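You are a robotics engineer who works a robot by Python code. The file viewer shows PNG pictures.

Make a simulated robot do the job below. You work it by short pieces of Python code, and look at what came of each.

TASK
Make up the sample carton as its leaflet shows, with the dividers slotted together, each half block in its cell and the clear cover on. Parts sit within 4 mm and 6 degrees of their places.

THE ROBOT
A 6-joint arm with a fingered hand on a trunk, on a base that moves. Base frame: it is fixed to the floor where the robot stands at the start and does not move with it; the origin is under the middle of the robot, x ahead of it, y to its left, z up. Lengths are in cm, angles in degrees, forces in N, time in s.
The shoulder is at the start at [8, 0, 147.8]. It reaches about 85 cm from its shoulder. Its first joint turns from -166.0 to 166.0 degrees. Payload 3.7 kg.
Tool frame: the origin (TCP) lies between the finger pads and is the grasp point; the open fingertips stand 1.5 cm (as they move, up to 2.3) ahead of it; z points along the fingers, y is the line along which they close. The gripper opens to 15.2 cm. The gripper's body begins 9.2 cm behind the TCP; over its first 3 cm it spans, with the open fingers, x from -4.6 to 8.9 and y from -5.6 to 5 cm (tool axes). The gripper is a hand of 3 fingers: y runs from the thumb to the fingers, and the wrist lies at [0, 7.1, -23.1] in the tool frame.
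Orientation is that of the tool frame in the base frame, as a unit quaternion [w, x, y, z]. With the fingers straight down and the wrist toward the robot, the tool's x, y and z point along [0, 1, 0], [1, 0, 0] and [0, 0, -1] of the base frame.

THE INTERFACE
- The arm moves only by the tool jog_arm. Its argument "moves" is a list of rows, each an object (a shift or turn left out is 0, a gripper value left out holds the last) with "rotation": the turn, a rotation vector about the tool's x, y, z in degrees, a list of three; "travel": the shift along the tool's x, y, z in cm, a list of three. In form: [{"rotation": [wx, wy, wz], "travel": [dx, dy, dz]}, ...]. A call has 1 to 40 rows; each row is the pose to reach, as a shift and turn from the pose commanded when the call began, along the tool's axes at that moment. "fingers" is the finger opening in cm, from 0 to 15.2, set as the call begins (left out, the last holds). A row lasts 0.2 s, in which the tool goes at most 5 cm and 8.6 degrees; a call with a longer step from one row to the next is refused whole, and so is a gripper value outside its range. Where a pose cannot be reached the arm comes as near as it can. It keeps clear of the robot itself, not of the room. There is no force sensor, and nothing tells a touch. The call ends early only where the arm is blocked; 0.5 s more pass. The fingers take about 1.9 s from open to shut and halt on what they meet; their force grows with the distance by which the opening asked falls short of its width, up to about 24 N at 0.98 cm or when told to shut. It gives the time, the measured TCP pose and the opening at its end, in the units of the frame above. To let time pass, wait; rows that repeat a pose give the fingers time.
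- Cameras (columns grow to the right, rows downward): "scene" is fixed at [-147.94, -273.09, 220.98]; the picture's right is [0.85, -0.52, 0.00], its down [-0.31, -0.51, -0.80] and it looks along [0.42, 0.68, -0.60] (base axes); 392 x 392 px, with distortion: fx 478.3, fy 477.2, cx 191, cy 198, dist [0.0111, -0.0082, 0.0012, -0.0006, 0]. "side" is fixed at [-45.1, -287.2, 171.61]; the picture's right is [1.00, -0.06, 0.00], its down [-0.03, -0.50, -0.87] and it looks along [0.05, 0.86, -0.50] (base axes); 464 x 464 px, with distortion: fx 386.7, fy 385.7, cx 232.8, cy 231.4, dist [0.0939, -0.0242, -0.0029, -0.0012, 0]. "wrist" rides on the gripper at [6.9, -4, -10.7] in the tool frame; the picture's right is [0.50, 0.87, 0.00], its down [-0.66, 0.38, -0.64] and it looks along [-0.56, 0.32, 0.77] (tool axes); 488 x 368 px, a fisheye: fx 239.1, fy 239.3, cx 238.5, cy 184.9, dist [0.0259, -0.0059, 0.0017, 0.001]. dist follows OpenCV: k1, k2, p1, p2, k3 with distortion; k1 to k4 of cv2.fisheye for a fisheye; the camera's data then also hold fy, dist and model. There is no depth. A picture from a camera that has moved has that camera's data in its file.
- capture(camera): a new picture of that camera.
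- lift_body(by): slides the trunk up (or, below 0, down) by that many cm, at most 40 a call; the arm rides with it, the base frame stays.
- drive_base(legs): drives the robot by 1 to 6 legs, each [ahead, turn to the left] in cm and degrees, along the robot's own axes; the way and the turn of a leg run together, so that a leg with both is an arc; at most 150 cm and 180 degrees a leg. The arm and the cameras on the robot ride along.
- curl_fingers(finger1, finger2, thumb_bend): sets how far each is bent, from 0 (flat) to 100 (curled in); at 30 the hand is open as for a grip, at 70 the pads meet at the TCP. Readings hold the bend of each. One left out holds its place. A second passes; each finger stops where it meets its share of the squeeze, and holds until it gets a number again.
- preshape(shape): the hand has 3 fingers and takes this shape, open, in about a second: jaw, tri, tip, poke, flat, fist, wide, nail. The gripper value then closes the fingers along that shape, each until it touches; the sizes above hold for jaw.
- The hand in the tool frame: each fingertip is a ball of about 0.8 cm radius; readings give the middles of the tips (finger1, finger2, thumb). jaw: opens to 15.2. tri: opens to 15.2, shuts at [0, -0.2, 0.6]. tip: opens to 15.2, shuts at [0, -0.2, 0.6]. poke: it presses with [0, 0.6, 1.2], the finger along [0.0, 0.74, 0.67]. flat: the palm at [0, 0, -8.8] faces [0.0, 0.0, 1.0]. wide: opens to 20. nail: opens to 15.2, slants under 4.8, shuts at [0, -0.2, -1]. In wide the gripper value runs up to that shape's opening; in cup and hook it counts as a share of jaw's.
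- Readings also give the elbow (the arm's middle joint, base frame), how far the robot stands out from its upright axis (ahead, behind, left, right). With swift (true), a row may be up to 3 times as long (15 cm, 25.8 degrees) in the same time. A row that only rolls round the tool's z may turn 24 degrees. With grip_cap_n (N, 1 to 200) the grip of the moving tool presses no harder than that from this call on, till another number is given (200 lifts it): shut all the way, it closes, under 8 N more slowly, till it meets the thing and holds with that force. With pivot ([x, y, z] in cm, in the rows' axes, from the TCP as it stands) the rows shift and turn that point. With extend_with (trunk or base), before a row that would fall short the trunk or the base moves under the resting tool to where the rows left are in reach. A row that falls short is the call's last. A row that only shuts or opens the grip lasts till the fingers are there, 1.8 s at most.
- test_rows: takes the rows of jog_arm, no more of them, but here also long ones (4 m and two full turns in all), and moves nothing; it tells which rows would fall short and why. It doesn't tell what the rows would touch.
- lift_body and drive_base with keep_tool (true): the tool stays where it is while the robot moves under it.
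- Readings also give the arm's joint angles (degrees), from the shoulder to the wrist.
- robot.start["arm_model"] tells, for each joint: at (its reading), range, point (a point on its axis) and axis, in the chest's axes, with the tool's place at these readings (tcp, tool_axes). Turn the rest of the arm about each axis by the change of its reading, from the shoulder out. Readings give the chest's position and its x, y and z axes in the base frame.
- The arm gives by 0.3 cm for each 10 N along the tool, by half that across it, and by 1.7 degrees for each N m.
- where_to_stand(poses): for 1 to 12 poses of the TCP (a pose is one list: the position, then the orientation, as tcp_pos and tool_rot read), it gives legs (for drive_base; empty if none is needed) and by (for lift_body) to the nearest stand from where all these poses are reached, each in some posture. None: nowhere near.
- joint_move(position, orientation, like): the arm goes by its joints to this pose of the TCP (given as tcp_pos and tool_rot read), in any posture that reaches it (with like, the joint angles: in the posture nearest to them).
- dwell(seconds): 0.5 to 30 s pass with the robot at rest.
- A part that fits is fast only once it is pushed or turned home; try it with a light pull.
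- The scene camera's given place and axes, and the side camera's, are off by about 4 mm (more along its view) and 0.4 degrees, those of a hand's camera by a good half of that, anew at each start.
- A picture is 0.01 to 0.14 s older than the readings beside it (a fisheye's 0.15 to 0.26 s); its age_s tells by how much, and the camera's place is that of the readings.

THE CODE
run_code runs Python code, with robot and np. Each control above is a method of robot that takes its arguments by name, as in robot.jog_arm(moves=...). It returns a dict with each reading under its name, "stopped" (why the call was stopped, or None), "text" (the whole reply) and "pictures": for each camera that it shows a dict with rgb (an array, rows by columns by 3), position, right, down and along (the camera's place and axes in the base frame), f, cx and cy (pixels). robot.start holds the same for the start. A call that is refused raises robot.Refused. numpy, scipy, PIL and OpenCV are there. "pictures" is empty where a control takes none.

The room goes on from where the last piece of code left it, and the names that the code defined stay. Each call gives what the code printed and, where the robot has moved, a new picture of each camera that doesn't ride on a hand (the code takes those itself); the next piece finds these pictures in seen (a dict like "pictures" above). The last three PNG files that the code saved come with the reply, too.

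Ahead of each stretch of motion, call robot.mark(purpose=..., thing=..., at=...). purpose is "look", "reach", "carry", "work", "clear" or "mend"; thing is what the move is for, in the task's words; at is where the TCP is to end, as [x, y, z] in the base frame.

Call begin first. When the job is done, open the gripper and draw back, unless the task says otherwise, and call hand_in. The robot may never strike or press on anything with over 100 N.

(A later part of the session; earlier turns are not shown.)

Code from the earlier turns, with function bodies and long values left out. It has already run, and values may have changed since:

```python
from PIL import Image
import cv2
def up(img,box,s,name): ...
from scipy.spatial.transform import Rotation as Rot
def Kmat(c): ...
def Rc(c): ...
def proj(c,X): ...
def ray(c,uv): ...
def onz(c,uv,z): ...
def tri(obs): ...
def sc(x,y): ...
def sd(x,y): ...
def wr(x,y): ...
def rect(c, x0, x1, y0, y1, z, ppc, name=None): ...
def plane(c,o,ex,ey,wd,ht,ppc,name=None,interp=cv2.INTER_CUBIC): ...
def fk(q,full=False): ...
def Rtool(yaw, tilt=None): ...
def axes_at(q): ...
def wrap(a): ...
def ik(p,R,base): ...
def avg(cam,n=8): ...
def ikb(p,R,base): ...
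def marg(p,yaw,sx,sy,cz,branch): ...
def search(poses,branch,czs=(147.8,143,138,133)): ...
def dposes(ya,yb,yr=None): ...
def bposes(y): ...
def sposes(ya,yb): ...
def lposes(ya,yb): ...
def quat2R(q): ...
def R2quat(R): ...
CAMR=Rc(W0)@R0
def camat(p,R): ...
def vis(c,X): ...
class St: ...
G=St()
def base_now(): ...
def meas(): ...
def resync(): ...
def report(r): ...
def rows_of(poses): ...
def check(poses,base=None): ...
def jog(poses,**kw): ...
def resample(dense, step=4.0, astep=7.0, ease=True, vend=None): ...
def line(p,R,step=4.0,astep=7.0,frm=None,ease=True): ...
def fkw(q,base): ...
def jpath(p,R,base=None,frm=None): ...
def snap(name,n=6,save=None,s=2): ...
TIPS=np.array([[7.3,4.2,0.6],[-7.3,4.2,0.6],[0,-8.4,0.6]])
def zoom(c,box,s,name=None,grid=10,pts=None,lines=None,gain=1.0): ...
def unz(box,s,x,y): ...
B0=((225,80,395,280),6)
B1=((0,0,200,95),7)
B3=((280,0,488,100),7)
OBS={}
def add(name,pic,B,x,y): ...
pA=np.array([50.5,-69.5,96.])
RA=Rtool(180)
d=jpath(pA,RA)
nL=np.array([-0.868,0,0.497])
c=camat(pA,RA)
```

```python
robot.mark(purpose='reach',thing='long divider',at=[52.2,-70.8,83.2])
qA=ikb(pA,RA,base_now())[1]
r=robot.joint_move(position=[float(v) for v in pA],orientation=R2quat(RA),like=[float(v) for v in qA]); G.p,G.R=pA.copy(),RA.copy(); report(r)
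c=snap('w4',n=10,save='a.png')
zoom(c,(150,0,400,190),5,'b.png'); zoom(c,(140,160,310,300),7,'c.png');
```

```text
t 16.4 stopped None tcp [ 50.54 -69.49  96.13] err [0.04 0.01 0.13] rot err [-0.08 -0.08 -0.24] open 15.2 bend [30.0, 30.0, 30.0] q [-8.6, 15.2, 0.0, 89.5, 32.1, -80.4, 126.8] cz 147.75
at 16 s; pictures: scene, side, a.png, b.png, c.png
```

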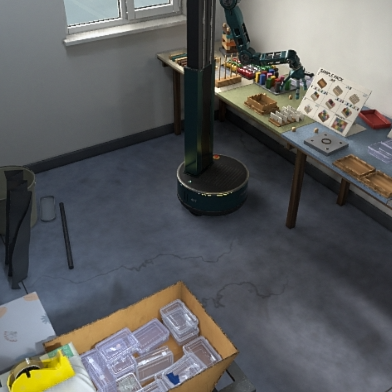

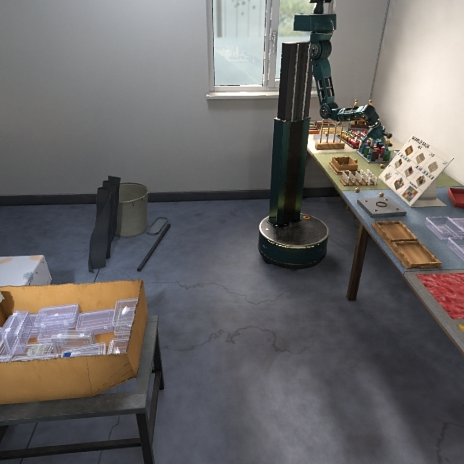

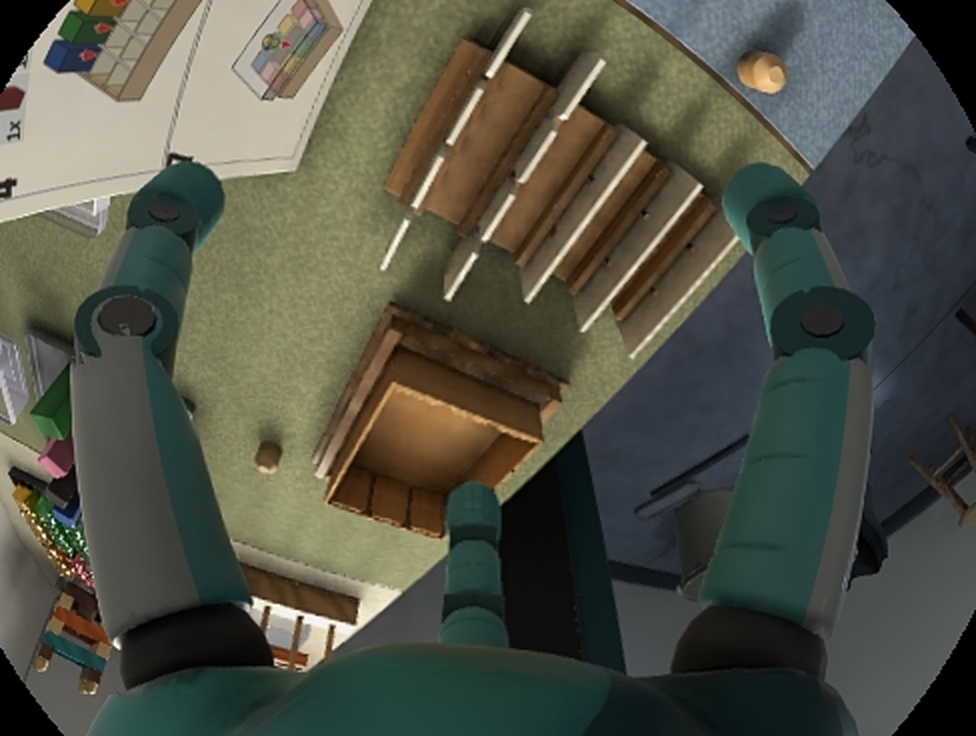

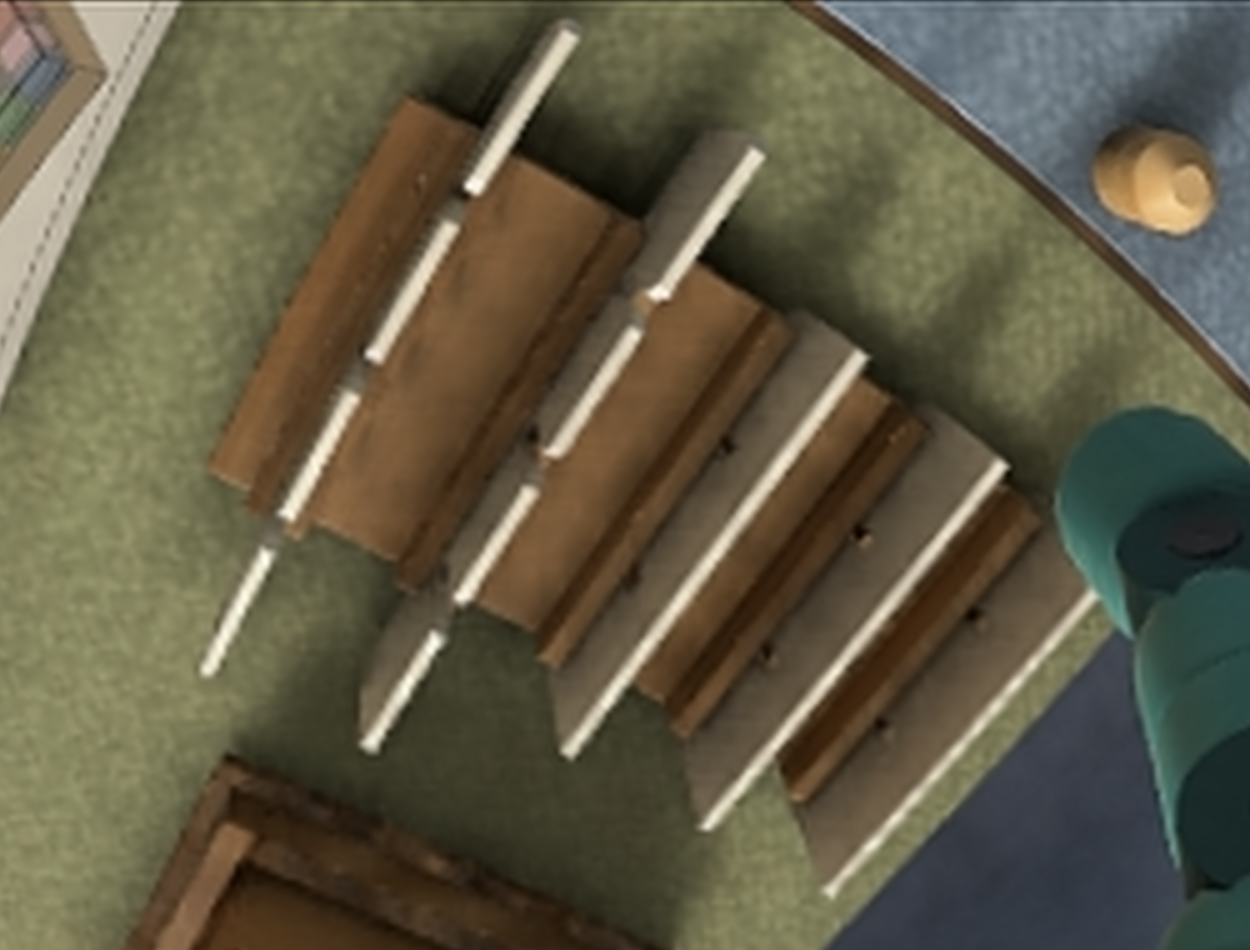

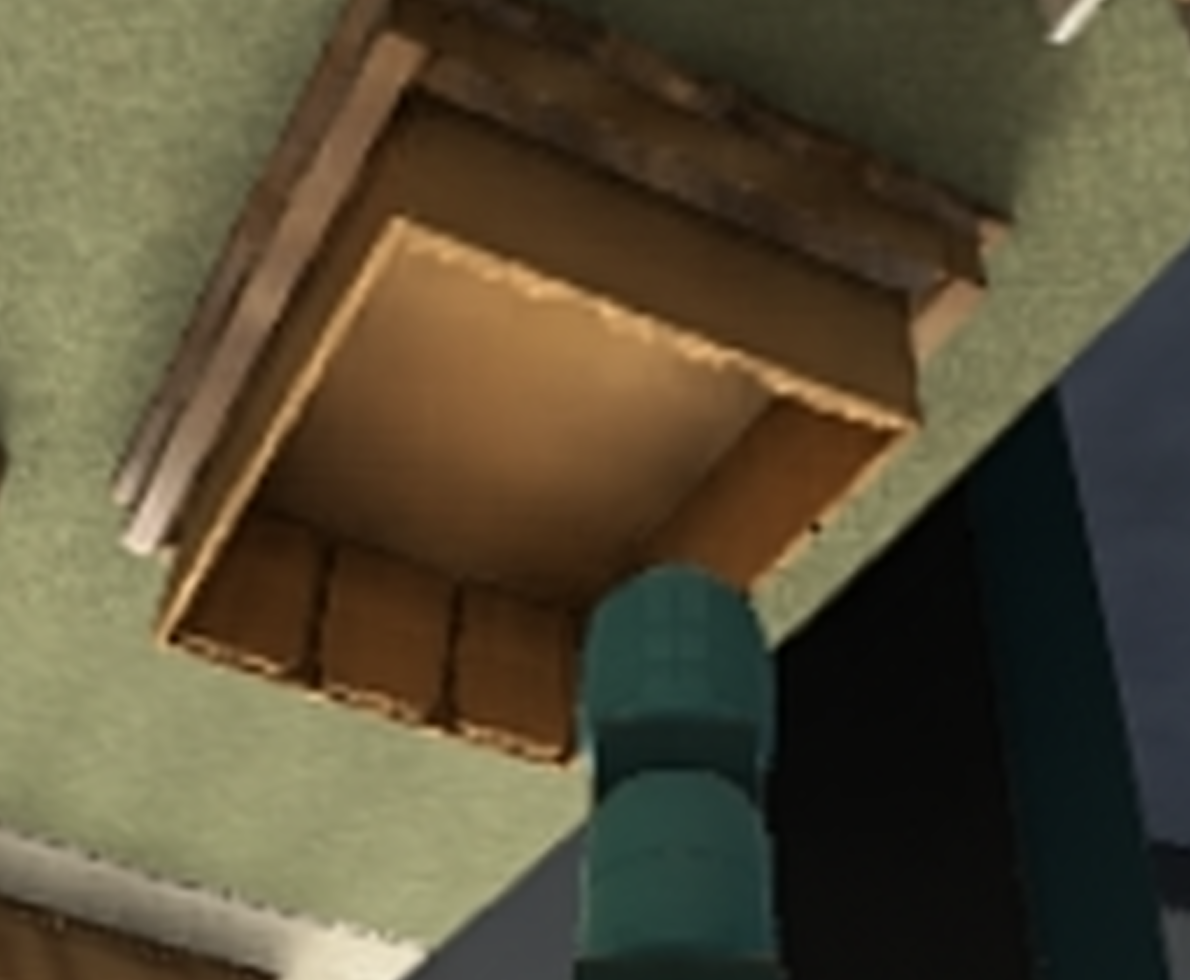

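```python
from scipy.optimize import least_squares
B4=((150,0,400,190),5); B4c=((140,160,310,300),7)
for n,x,y in [('L2a',206,674),('L2b',571,32),('L1a',368,750),('L1b',759,151),('S3a',567,755),('S3b',863,355),('S2a',704,829),('S2b',1002,463),('S1a',826,894)]: add(n,'w4',B4,x,y)
for n,x,y in [('c_fr',396,216),('c_nr',921,428),('c_fl',155,644),('c_nl',566,769),('n_nr',1014,222),('n_fl',113,497)]: add(n,'w4',B4c,x,y)
# slot centres on the long dividers' top edges
for n,x,y in [('L2s1',276,534),('L2s2',362,377),('L2s3',462,208),('L1s1',449,617),('L1s2',541,471),('L1s3',645,313)]: add(n,'w4',B4,x,y)
for n,x,y in [('L2s1',611,415),('L2s2',437,358),('L2s3',261,312),('L1s1',669,238),('L1s2',488,180),('L1s3',300,131)]: add(n,'w3',B3,x,y)
del OBS['n_fr']
MP0=np.mean([c['R'].T@(c['position']-c['tcp']) for c in G.pics.values()],0); print(MP0)
MP0=np.array([6.9,-3.97,-10.67])
_a=np.array([-0.5567,0.3215,0.766]); _r=np.array([0.5,0.866,0]); MR0=np.array([_r,np.cross(_a,_r),_a]); u_,s_,v_=np.linalg.svd(MR0); MR0=u_@v_
print([np.degrees(Rot.from_matrix((Rc(c)@c['R'])@MR0.T).as_rotvec()) for c in G.pics.values()])
def prior(c):
    Rcam=Rc(c).T@MR0
    R=Rot.from_matrix([c['R'],Rcam]).mean().as_matrix()
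    p=0.5*(c['tcp']+(c['position']-R@MP0))
    return p,R
def mkcam(c,p,R,he):
    o=dict(c); M=MR0@Rot.from_rotvec(np.radians(he[3:])).as_matrix().T@R.T
    o.update(position=p+R@(MP0+he[:3]),right=M[0],down=M[1],along=M[2],p=p,Rt=R); return o
def BA_(extra=None,sp=0.08,sr=0.1,verbose=True):
    names=[n for n,o in OBS.items() if len(o)>1]; pics=sorted({k for n in names for k in OBS[n]})
    pri={k:prior(G.pics[k]) for k in pics}
    X0=np.array([tri([(G.pics[k],uv) for k,uv in OBS[n].items()])[0] for n in names])
    byp={k:([i for i,n in enumerate(names) if k in OBS[n]],np.array([OBS[n][k] for n in names if k in OBS[n]])) for k in pics}
    def unpack(x):
        he=x[:6]; dp=x[6:6+6*len(pics)].reshape(-1,6); X=x[6+6*len(pics):].reshape(-1,3)
        cams={k:mkcam(G.pics[k],pri[k][0]+dp[i,:3],Rot.from_rotvec(np.radians(dp[i,3:])).as_matrix()@pri[k][1],he) for i,k in enumerate(pics)}
        return he,dp,X,cams
    def f(x):
        he,dp,X,cams=unpack(x)
        r=[he[:3]/0.25,he[3:]/0.25,dp[:,:3].ravel()/sp,dp[:,3:].ravel()/sr]
        for k in pics: r.append(((proj(cams[k],X[byp[k][0]])-byp[k][1])/0.4).ravel())
        if extra: r.append(extra(he,dict(zip(names,X)),cams))
        return np.concatenate(r)
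    s=least_squares(f,np.r_[np.zeros(6+6*len(pics)),X0.ravel()],loss='soft_l1',f_scale=2.0)
    he,dp,X,cams=unpack(s.x); sd_=np.sqrt(np.diag(np.linalg.inv(s.jac.T@s.jac)))
    if verbose:
        print('he',he,'sd',sd_[:6]); 
        for i,k in enumerate(pics): print(k,dp[i])
        for n,x in zip(names,X): print(n,x,{k:round(float(np.linalg.norm(proj(cams[k],x)[0]-uv)),1) for k,uv in OBS[n].items()})
    G.he=he; G.cams=cams; G.X=dict(zip(names,X))
BA_()
```

```text
[  6.89  -3.92 -10.54]
[array([-0.07,  0.09,  0.1 ]), array([0.14, 0.01, 0.02]), array([0.08, 0.2 , 0.05]), array([ 0.06, -0.03, -0.08]), array([-0.02, -0.04,  0.09])]
he [ 0.01  0.24  0.   -0.11 -0.29 -0.24] sd [0.1  0.1  0.23 0.13 0.17 0.12]
w0 [ 0.    0.01  0.01 -0.01  0.01 -0.04]
w1 [ 0.02 -0.01  0.02 -0.01 -0.02 -0.02]
w3 [-0.01  0.01  0.02  0.01 -0.    0.06]
w4 [-0.02 -0.01 -0.05 -0.    0.    0.03]
c_nr [ 37.29 -56.42  84.12] {'w0': 0.4, 'w4': 0.3}
c_fr [ 48.91 -56.31  84.08] {'w0': 0.3, 'w1': 0.1, 'w3': 0.2, 'w4': 0.1}
L2a [ 52.67 -63.12  83.64] {'w0': 0.5, 'w1': 0.2, 'w3': 0.3, 'w4': 0.1}
L1a [ 48.64 -63.11  83.63] {'w0': 0.6, 'w1': 0.5, 'w3': 0.2, 'w4': 0.1}
S3a [ 44.71 -65.31  83.75] {'w0': 0.2, 'w3': 0.4, 'w4': 0.2}
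S2a [ 40.72 -65.29  83.72] {'w0': 0.1, 'w4': 0.1}
S1a [ 36.73 -65.34  83.72] {'w0': 0.2, 'w4': 0.2}
L2b [ 52.8  -78.2   83.73] {'w0': 0.4, 'w1': 0.2, 'w3': 0.4, 'w4': 0.2}
L1b [ 48.83 -78.22  83.73] {'w0': 0.1, 'w1': 0.1, 'w3': 0.2, 'w4': 0.1}
S3b [ 44.8  -76.18  83.7 ] {'w0': 0.3, 'w1': 0.2, 'w4': 0.1}
S2b [ 40.82 -76.19  83.6 ] {'w0': 0.7, 'w4': 0.3}
n_nr [ 35.52 -58.42  78.76] {'w0': 0.0, 'w4': 0.0}
c_fl [ 48.68 -39.92  84.1 ] {'w1': 0.0, 'w4': 0.1}
n_fl [ 50.51 -38.06  78.89] {'w1': 0.1, 'w4': 0.2}
L2s1 [ 52.73 -66.82  83.66] {'w4': 0.0, 'w3': 0.0}
L2s2 [ 52.75 -70.59  83.63] {'w4': 0.2, 'w3': 0.4}
L2s3 [ 52.77 -74.36  83.75] {'w4': 0.0, 'w3': 0.0}
L1s1 [ 48.7  -66.87  83.57] {'w4': 0.1, 'w3': 0.1}
L1s2 [ 48.75 -70.62  83.55] {'w4': 0.0, 'w3': 0.0}
L1s3 [ 48.81 -74.41  83.62] {'w4': 0.1, 'w3': 0.1}
at 16 s; pictures: none, as the robot has not moved
```

```python
def gridim(im,u0,v0,su,sv,ppc,step=1,col=(0,255,255)):
    # label ticks: u = u0+su*px/ppc ; v = v0+sv*py/ppc
    im=im.copy(); H,W=im.shape[:2]
    ua,ub=sorted((u0,u0+su*W/ppc)); va,vb=sorted((v0,v0+sv*H/ppc))
    for u in np.arange(np.ceil(ua/step)*step,ub,step):
        x=int(round((u-u0)*su*ppc)); cv2.line(im,(x,0),(x,8),col,1); cv2.putText(im,'%g'%u,(x-10,20),0,0.38,col,1,cv2.LINE_AA)
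    for v in np.arange(np.ceil(va/step)*step,vb,step):
        y=int(round((v-v0)*sv*ppc)); cv2.line(im,(0,y),(8,y),col,1); cv2.putText(im,'%g'%v,(10,y+4),0,0.38,col,1,cv2.LINE_AA)
    return im
def top(c,x0,x1,y0,y1,z,ppc): return gridim(plane(c,[x1,y1,z],[0,-1,0],[-1,0,0],y1-y0,x1-x0,ppc,None,cv2.INTER_LANCZOS4),y1,x1,-1,-1,ppc)
def facex(c,x,y0,y1,z0,z1,ppc): return gridim(plane(c,[x,y1,z1],[0,-1,0],[0,0,-1],y1-y0,z1-z0,ppc,None,cv2.INTER_LANCZOS4),y1,z1,-1,-1,ppc)
def facey(c,y,x0,x1,z0,z1,ppc): return gridim(plane(c,[x0,y,z1],[1,0,0],[0,0,-1],x1-x0,z1-z0,ppc,None,cv2.INTER_LANCZOS4),x0,z1,1,-1,ppc)
def sv(name,ims,axis=0):
    if axis==0:
        W=max(i.shape[1] for i in ims); ims=[np.pad(i,((0,4),(0,W-i.shape[1]),(0,0))) for i in ims]
    else:
        H=max(i.shape[0] for i in ims); ims=[np.pad(i,((0,H-i.shape[0]),(0,4),(0,0))) for i in ims]
    Image.fromarray(np.concatenate(ims,axis)).save(name)
C=G.cams
sv('a.png',[top(C[k],36,50,-58,-38,84.08,40) for k in ('w1','w4')])
sv('b.png',[facey(C['w0'],-55.6,36,50,78,85,50),facey(C['w1'],-55.6,36,50,78,85,50),facey(C['w4'],-40.7,36,50,78,85,50)])
sv('c.png',[facex(C['w0'],48.6,-80,-61,78,85,45),facex(C['w0'],36.6,-80,-61,78,85,45),facex(C['w4'],40.9,-80,-61,78,85,45),facex(C['w4'],48.9,-80,-61,78,85,45)])
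```

```text
at 16 s; pictures: a.png, b.png, c.png
```

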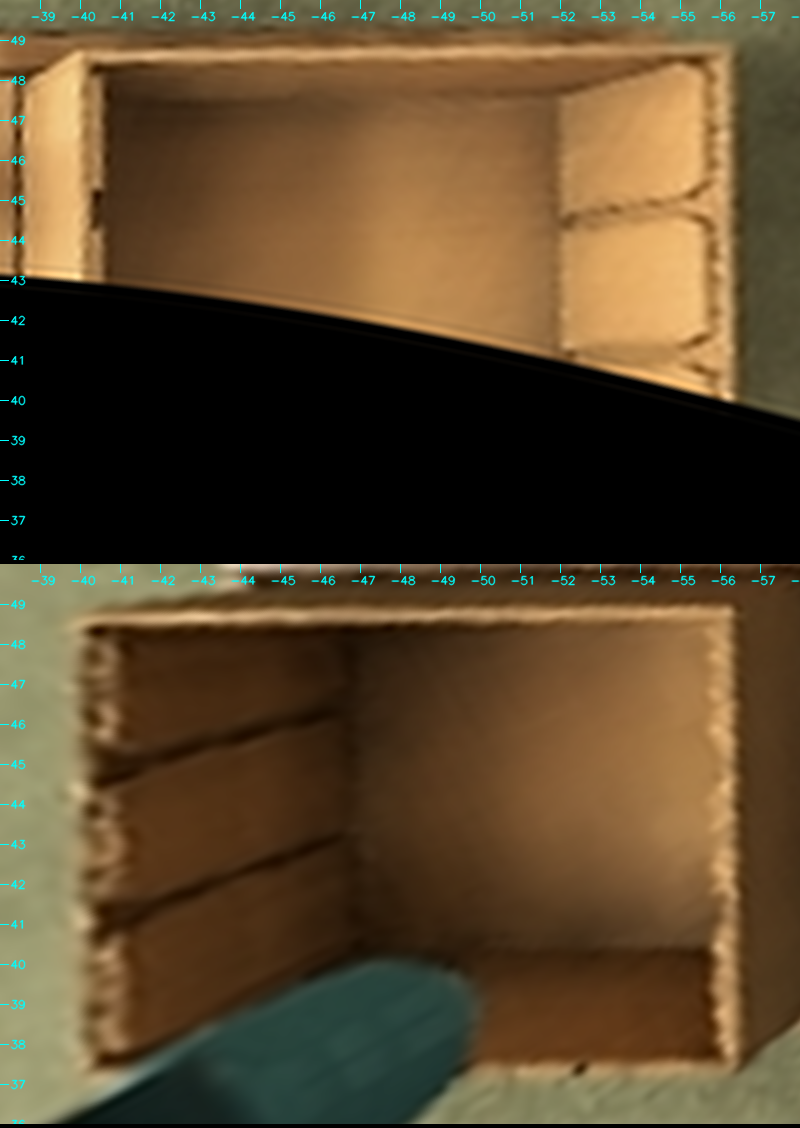

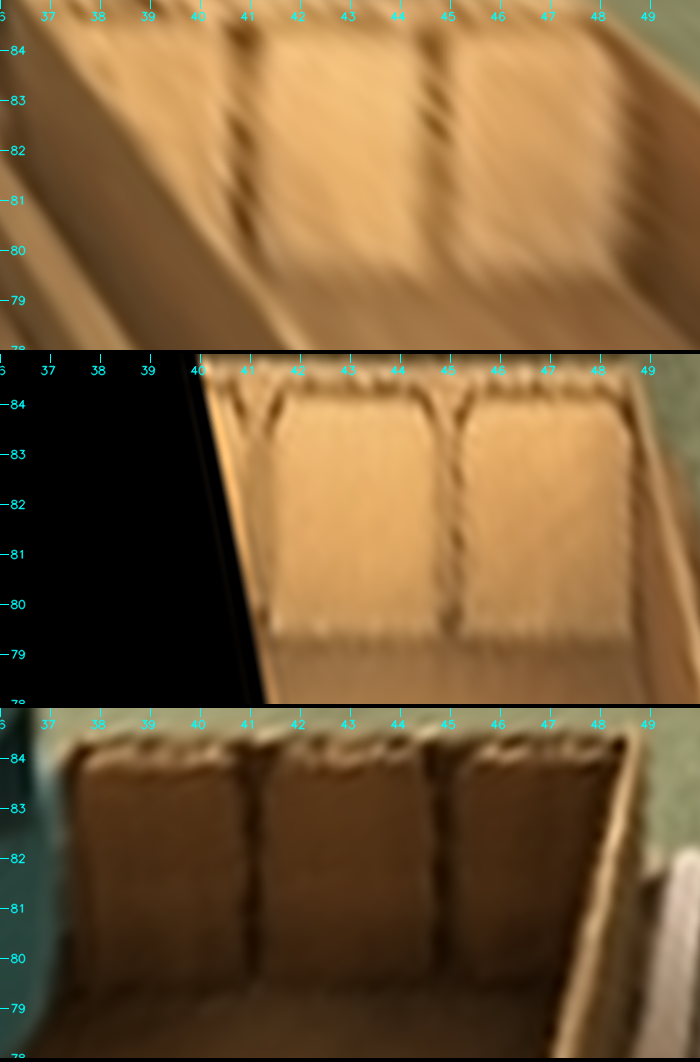

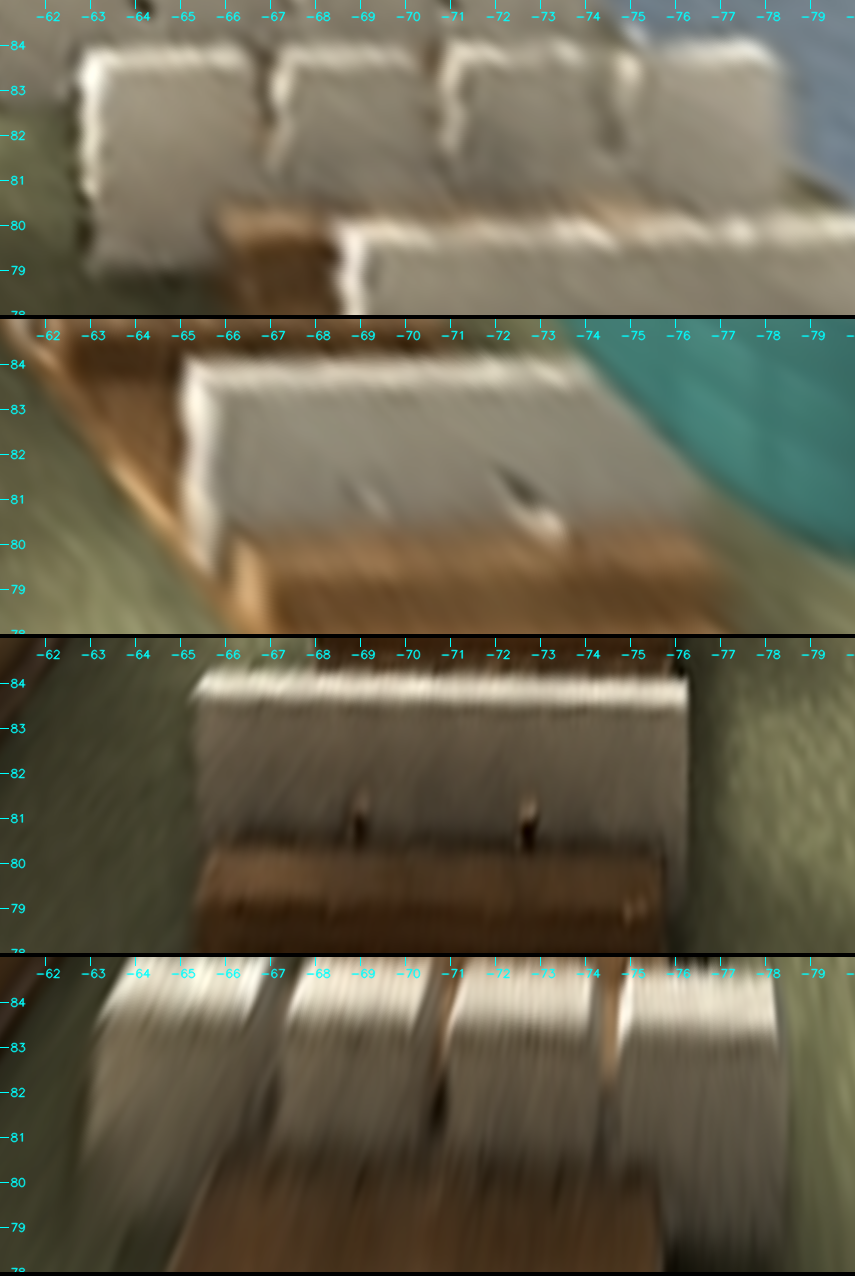

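```python
Rg=Rtool(180.5)
pg=np.array([52.74,-70.63,83.35])+0.32*Rg[:,1]
jog(line(pg+[0,0,3.2],Rg,step=1.5),fingers=2.8)
print(G.last['fingertips'])
c=snap('w5',n=10,save='a.png')
```

```text
t 18.4 stopped None tcp [ 52.45 -70.52  86.49] err [ 0.03  0.11 -0.06] rot err [ 0.08  0.08 -0.1 ] open 4.07 bend [61.0, 61.0, 56.0] q [-9.9, 20.7, 0.0, 60.3, 36.6, -60.4, 113.4] cz 147.75
[[2.24, 1.2, 0.66], [-2.26, 1.23, 0.74], [0.07, -3.48, 0.71]]
at 19 s; pictures: scene, side, a.png
```

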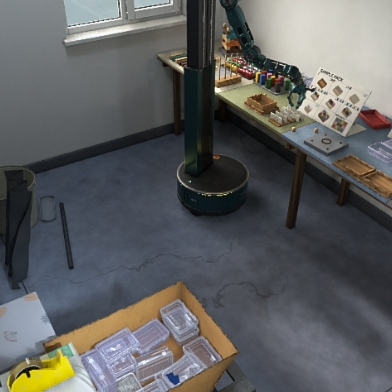

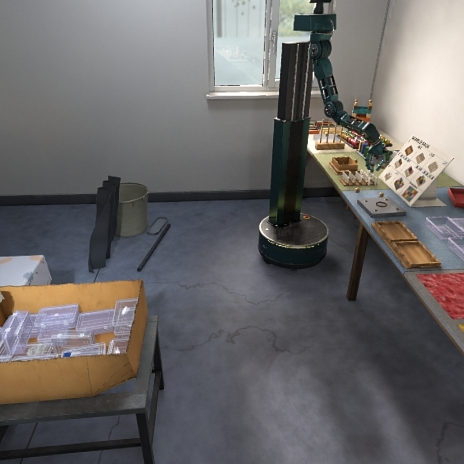

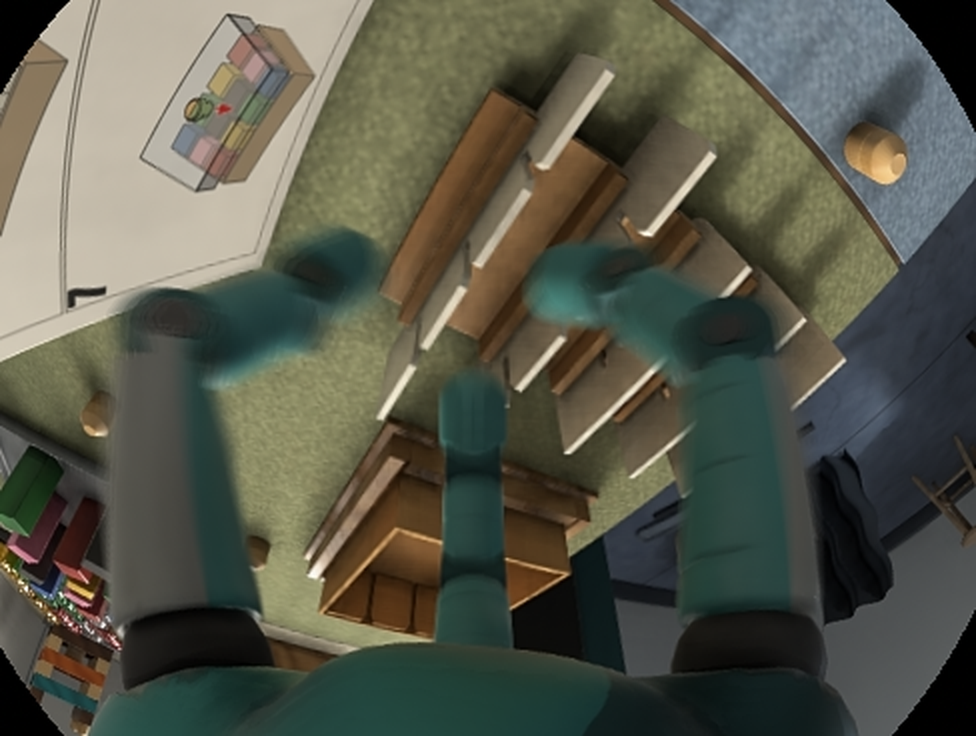

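```python
r=robot.capture(camera='wrist'); print({k:v for k,v in r.items() if k!='pictures'})
c=snap('w5',n=10)
def camc(c):
    p,R=prior(c); return mkcam(c,p,R,G.he)
cc=camc(c); print(cc['p'])
B5=((130,10,440,320),4)
zoom(cc,B5[0],B5[1],'a.png',pts=np.array([G.X[n] for n in G.X if n[0] in 'LSc']));
```

```text
{'stopped': None, 'text': 'taken', 'taken': ''}
[ 52.46 -70.41  86.4 ]
at 19 s; pictures: a.png
```

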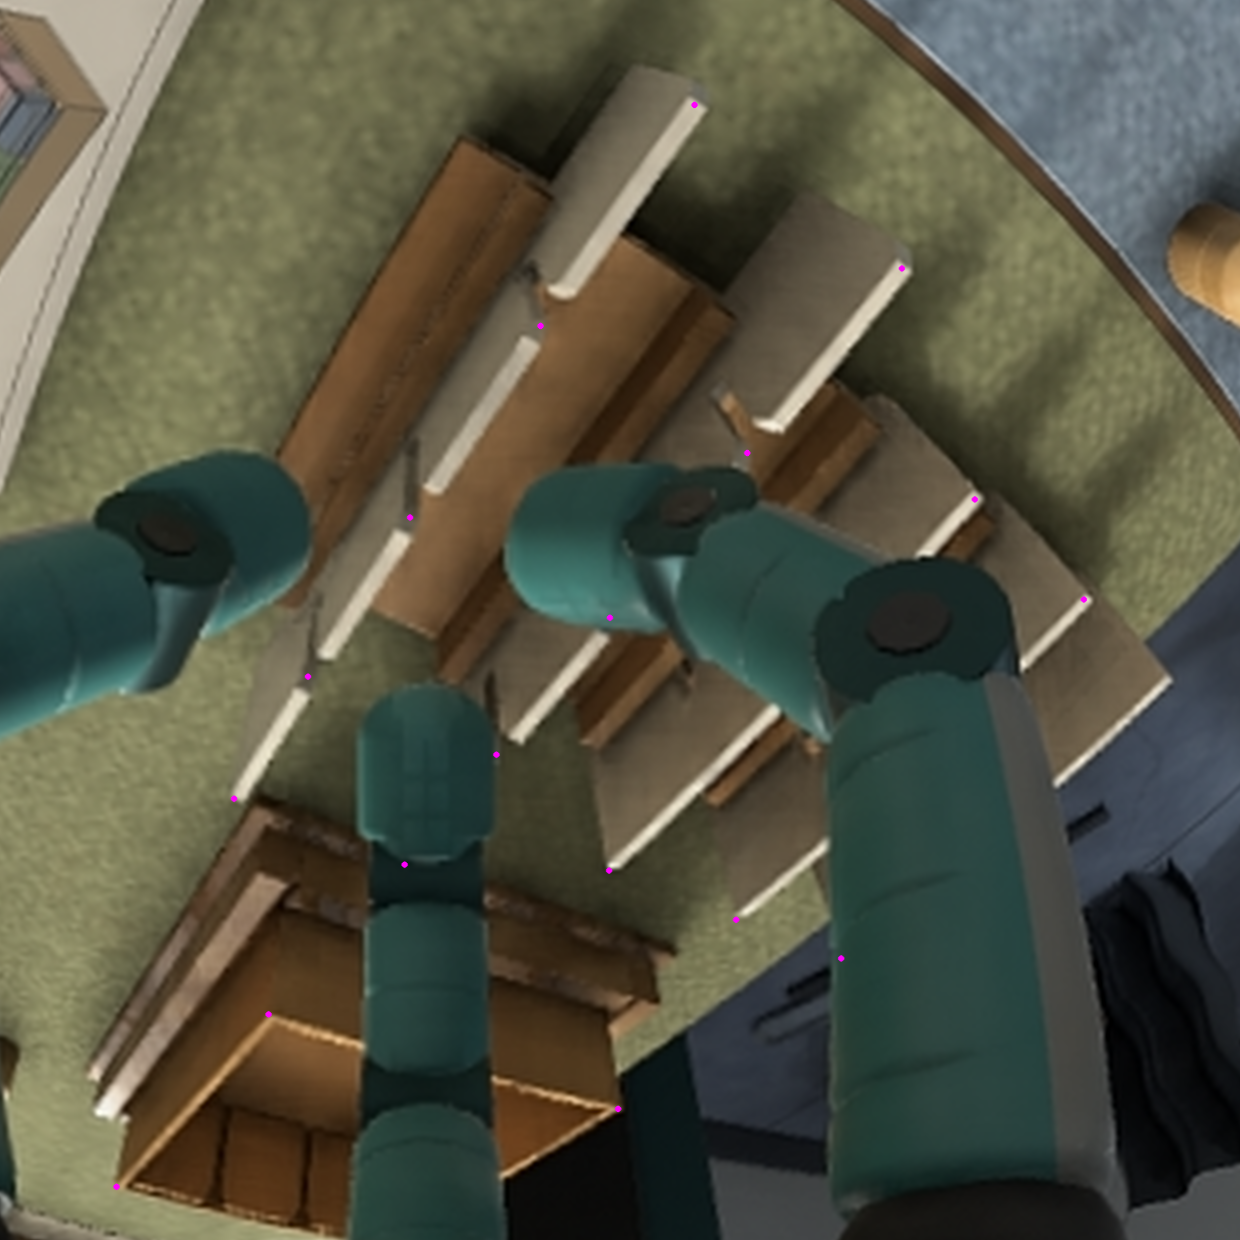

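```python
for n,x,y in [('L2a',237,799),('L2b',699,103),('L2s1',313,675),('L2s2',417,513),('L2s3',546,317),('L1b',906,267),('S3a',612,870),('S3b',979,498),('S2b',1088,598),('S2a',738,917),('c_fr',273,1014),('c_nr',621,1110),('c_fl',117,1187),('n_nr',676,952),('n_fl',88,1076)]: add(n,'w5',B5,x,y)
BA_(verbose=False); print(G.he,{n:G.X[n] for n in ('L2a','L2b','L2s2')},G.cams['w5']['p'])
jog(line(pg,Rg,step=1.2)); print(G.last['fingertips'])
jog([(pg,Rg)],fingers=0,grip_cap_n=15); print(G.last['fingertips'])
c=snap('w6',n=6); zoom(c,B5[0],B5[1],'a.png');
```

```text
[-0.03  0.21 -0.   -0.12 -0.21 -0.25] {'L2a': array([ 52.65, -63.12,  83.63]), 'L2b': array([ 52.8 , -78.21,  83.65]), 'L2s2': array([ 52.73, -70.6 ,  83.52])} [ 52.49 -70.38  86.4 ]
t 20.0 stopped None tcp [ 52.44 -70.47  83.29] err [ 0.02  0.16 -0.06] rot err [ 0.   0.  -0.1] open 2.81 bend [63.0, 63.0, 63.0] q [-10.0, 23.7, 0.0, 47.9, 40.5, -53.0, 106.4] cz 147.75
[[1.88, 1.11, 0.54], [-1.91, 1.12, 0.63], [-0.02, -2.21, 0.6]]
t 21.5 stopped None tcp [ 52.39 -70.43  83.31] err [-0.03  0.2  -0.04] rot err [ 0.   0.  -0.1] open 0.49 bend [69.0, 69.0, 68.0] q [-10.0, 23.6, 0.0, 48.1, 40.4, -53.1, 106.5] cz 147.75
[[1.02, 0.65, 0.59], [-0.69, 0.43, 0.73], [0.08, -1.33, 0.6]]
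at 22 s; pictures: scene, side, a.png
```

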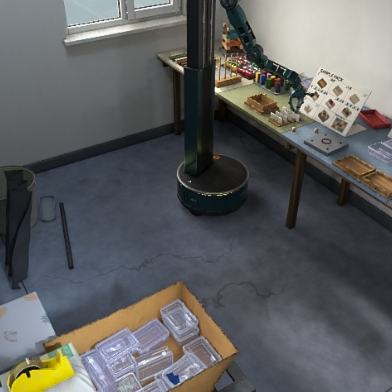

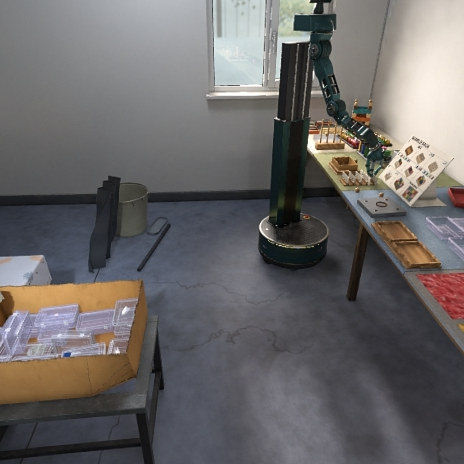

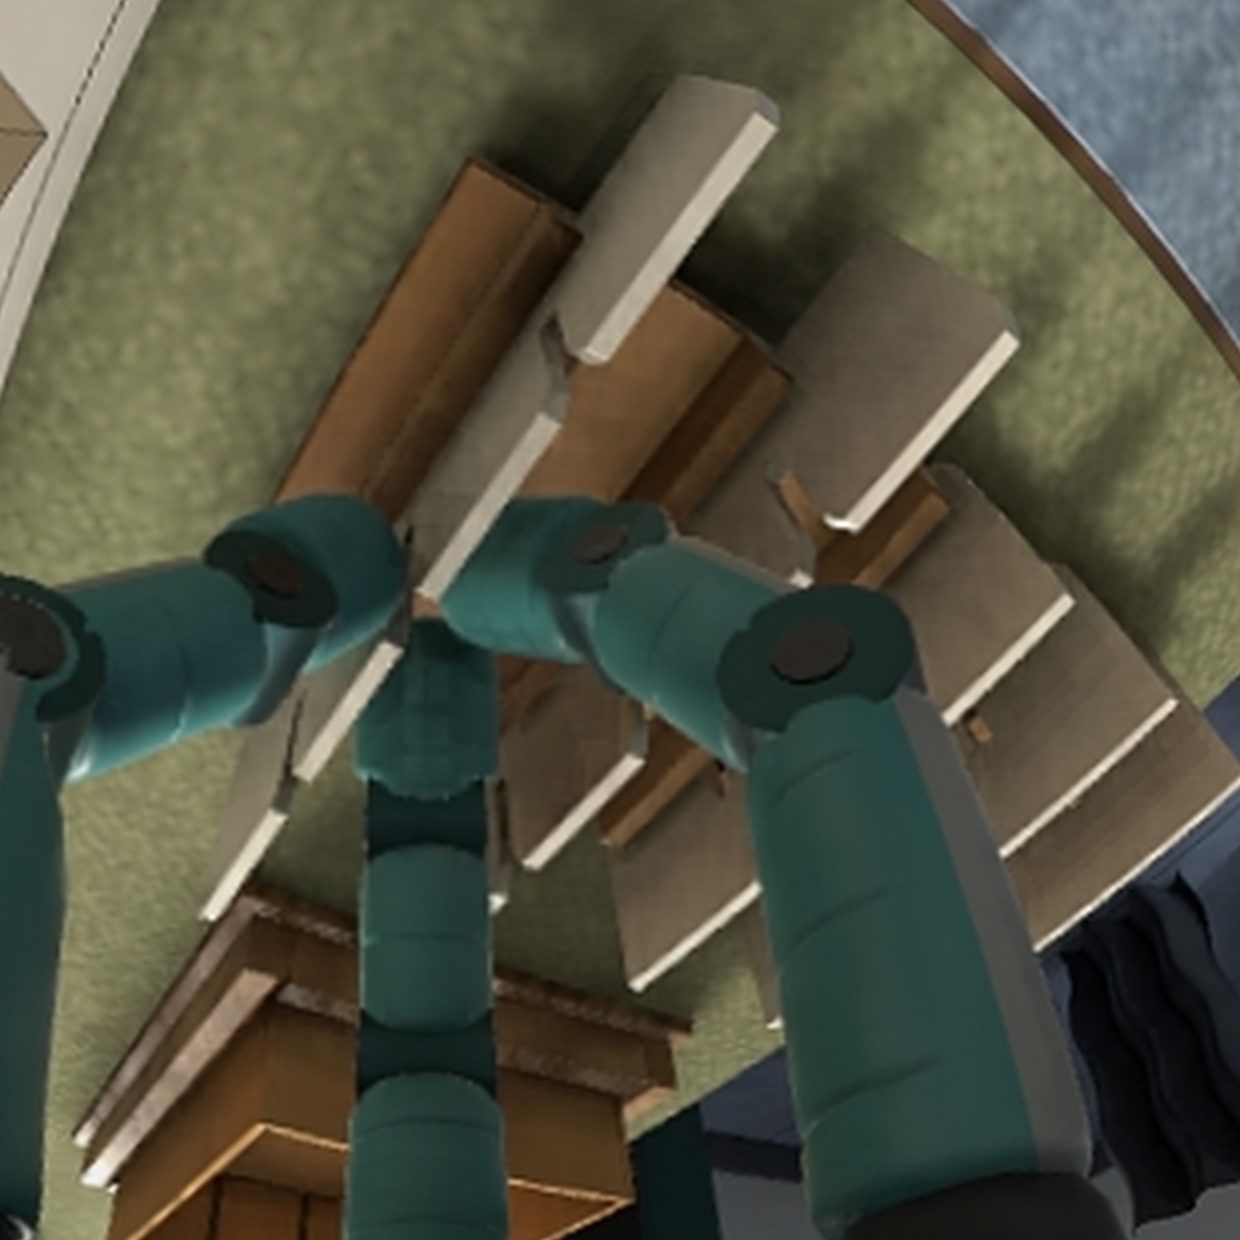

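```python
robot.mark(purpose='carry',thing='long divider',at=[40.8,-48.1,83.6])
jog(line(pg+[0,0,6.5],Rg,step=1.3)); print(G.last['fingertips'])
c=snap('w7',n=8); zoom(c,B5[0],B5[1],'a.png');
```

```text
t 23.2 stopped None tcp [ 52.29 -70.6   89.86] err [-0.13  0.03  0.01] rot err [ 0.08  0.08 -0.1 ] open 0.41 bend [71.0, 71.0, 68.0] q [-9.7, 19.1, 0.0, 70.2, 34.3, -67.3, 118.6] cz 147.75
[[0.6, 0.31, 0.58], [-0.53, 0.25, 0.48], [-0.02, -1.04, 0.63]]
at 23 s; pictures: scene, side, a.png
```

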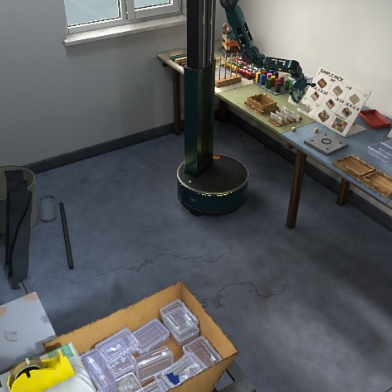

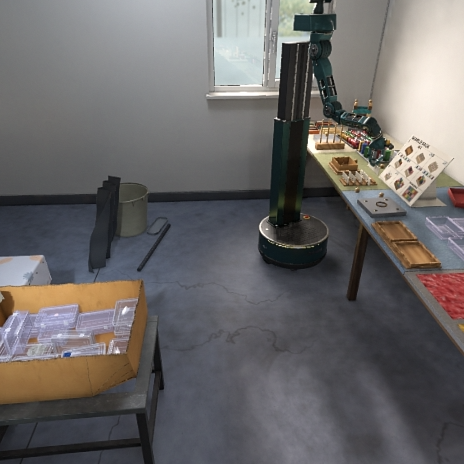

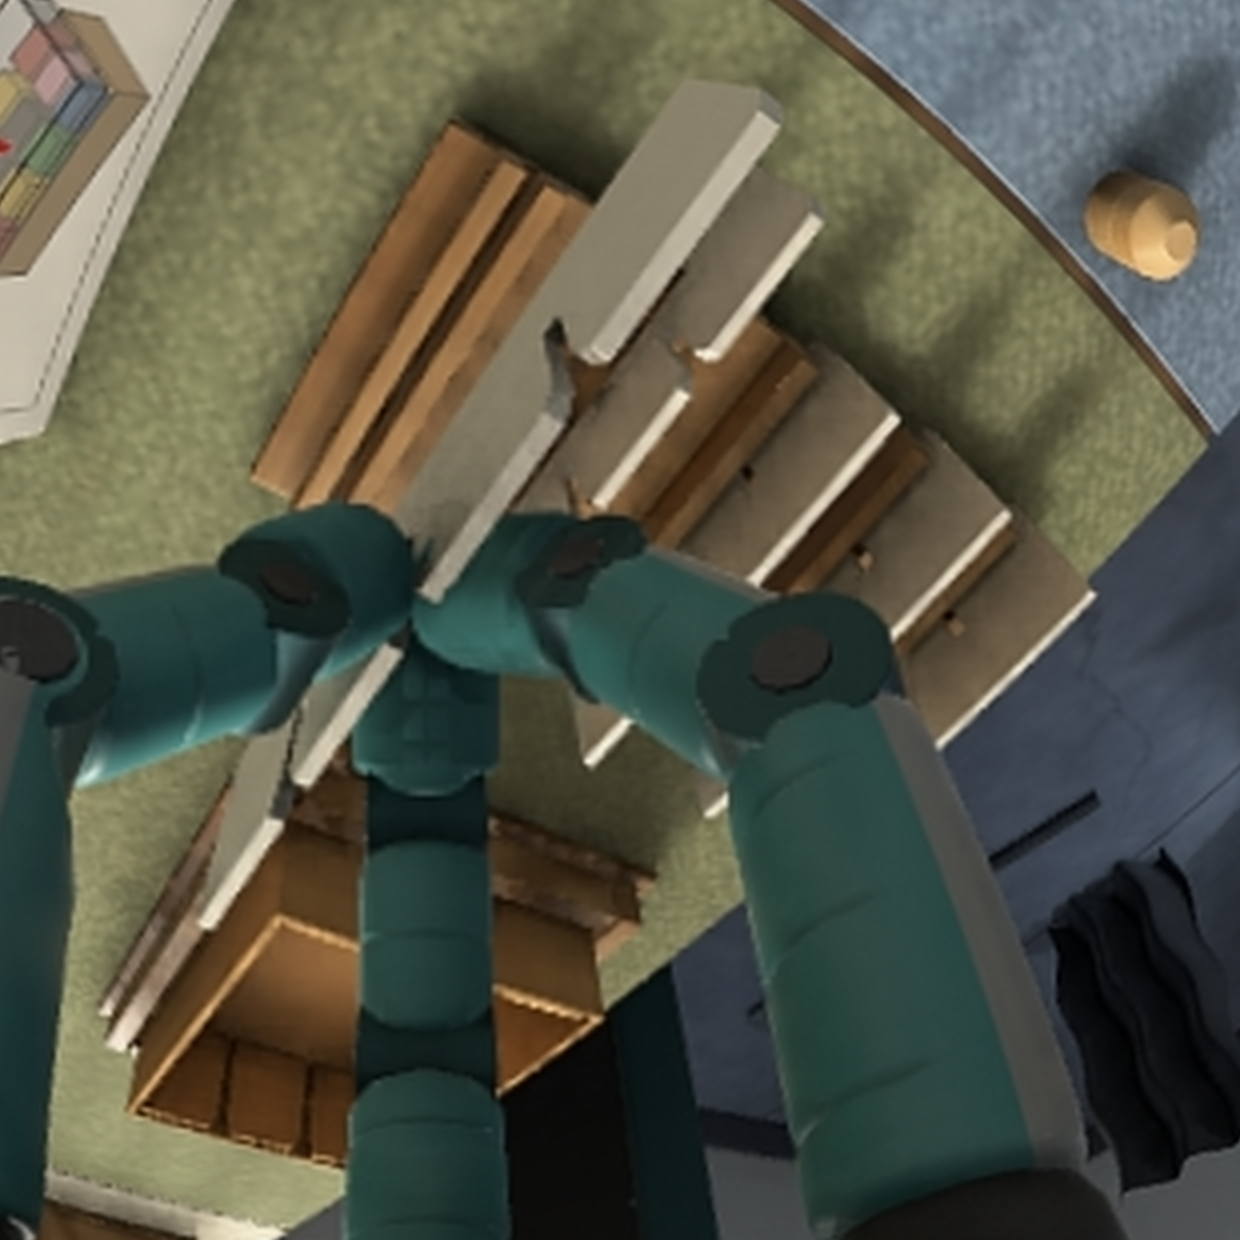

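```python
c=G.pics['w7']; c6=G.pics['w6']
Z1=((245,15,365,125),9); Z2=((165,160,245,255),10)
sv('a.png',[zoom(c,*Z1)]); sv('b.png',[zoom(c,*Z2,gain=1.3)]); sv('c.png',[zoom(c6,(245,15,400,175),7,gain=1.2)])
```

```text
at 23 s; pictures: a.png, b.png, c.png
```

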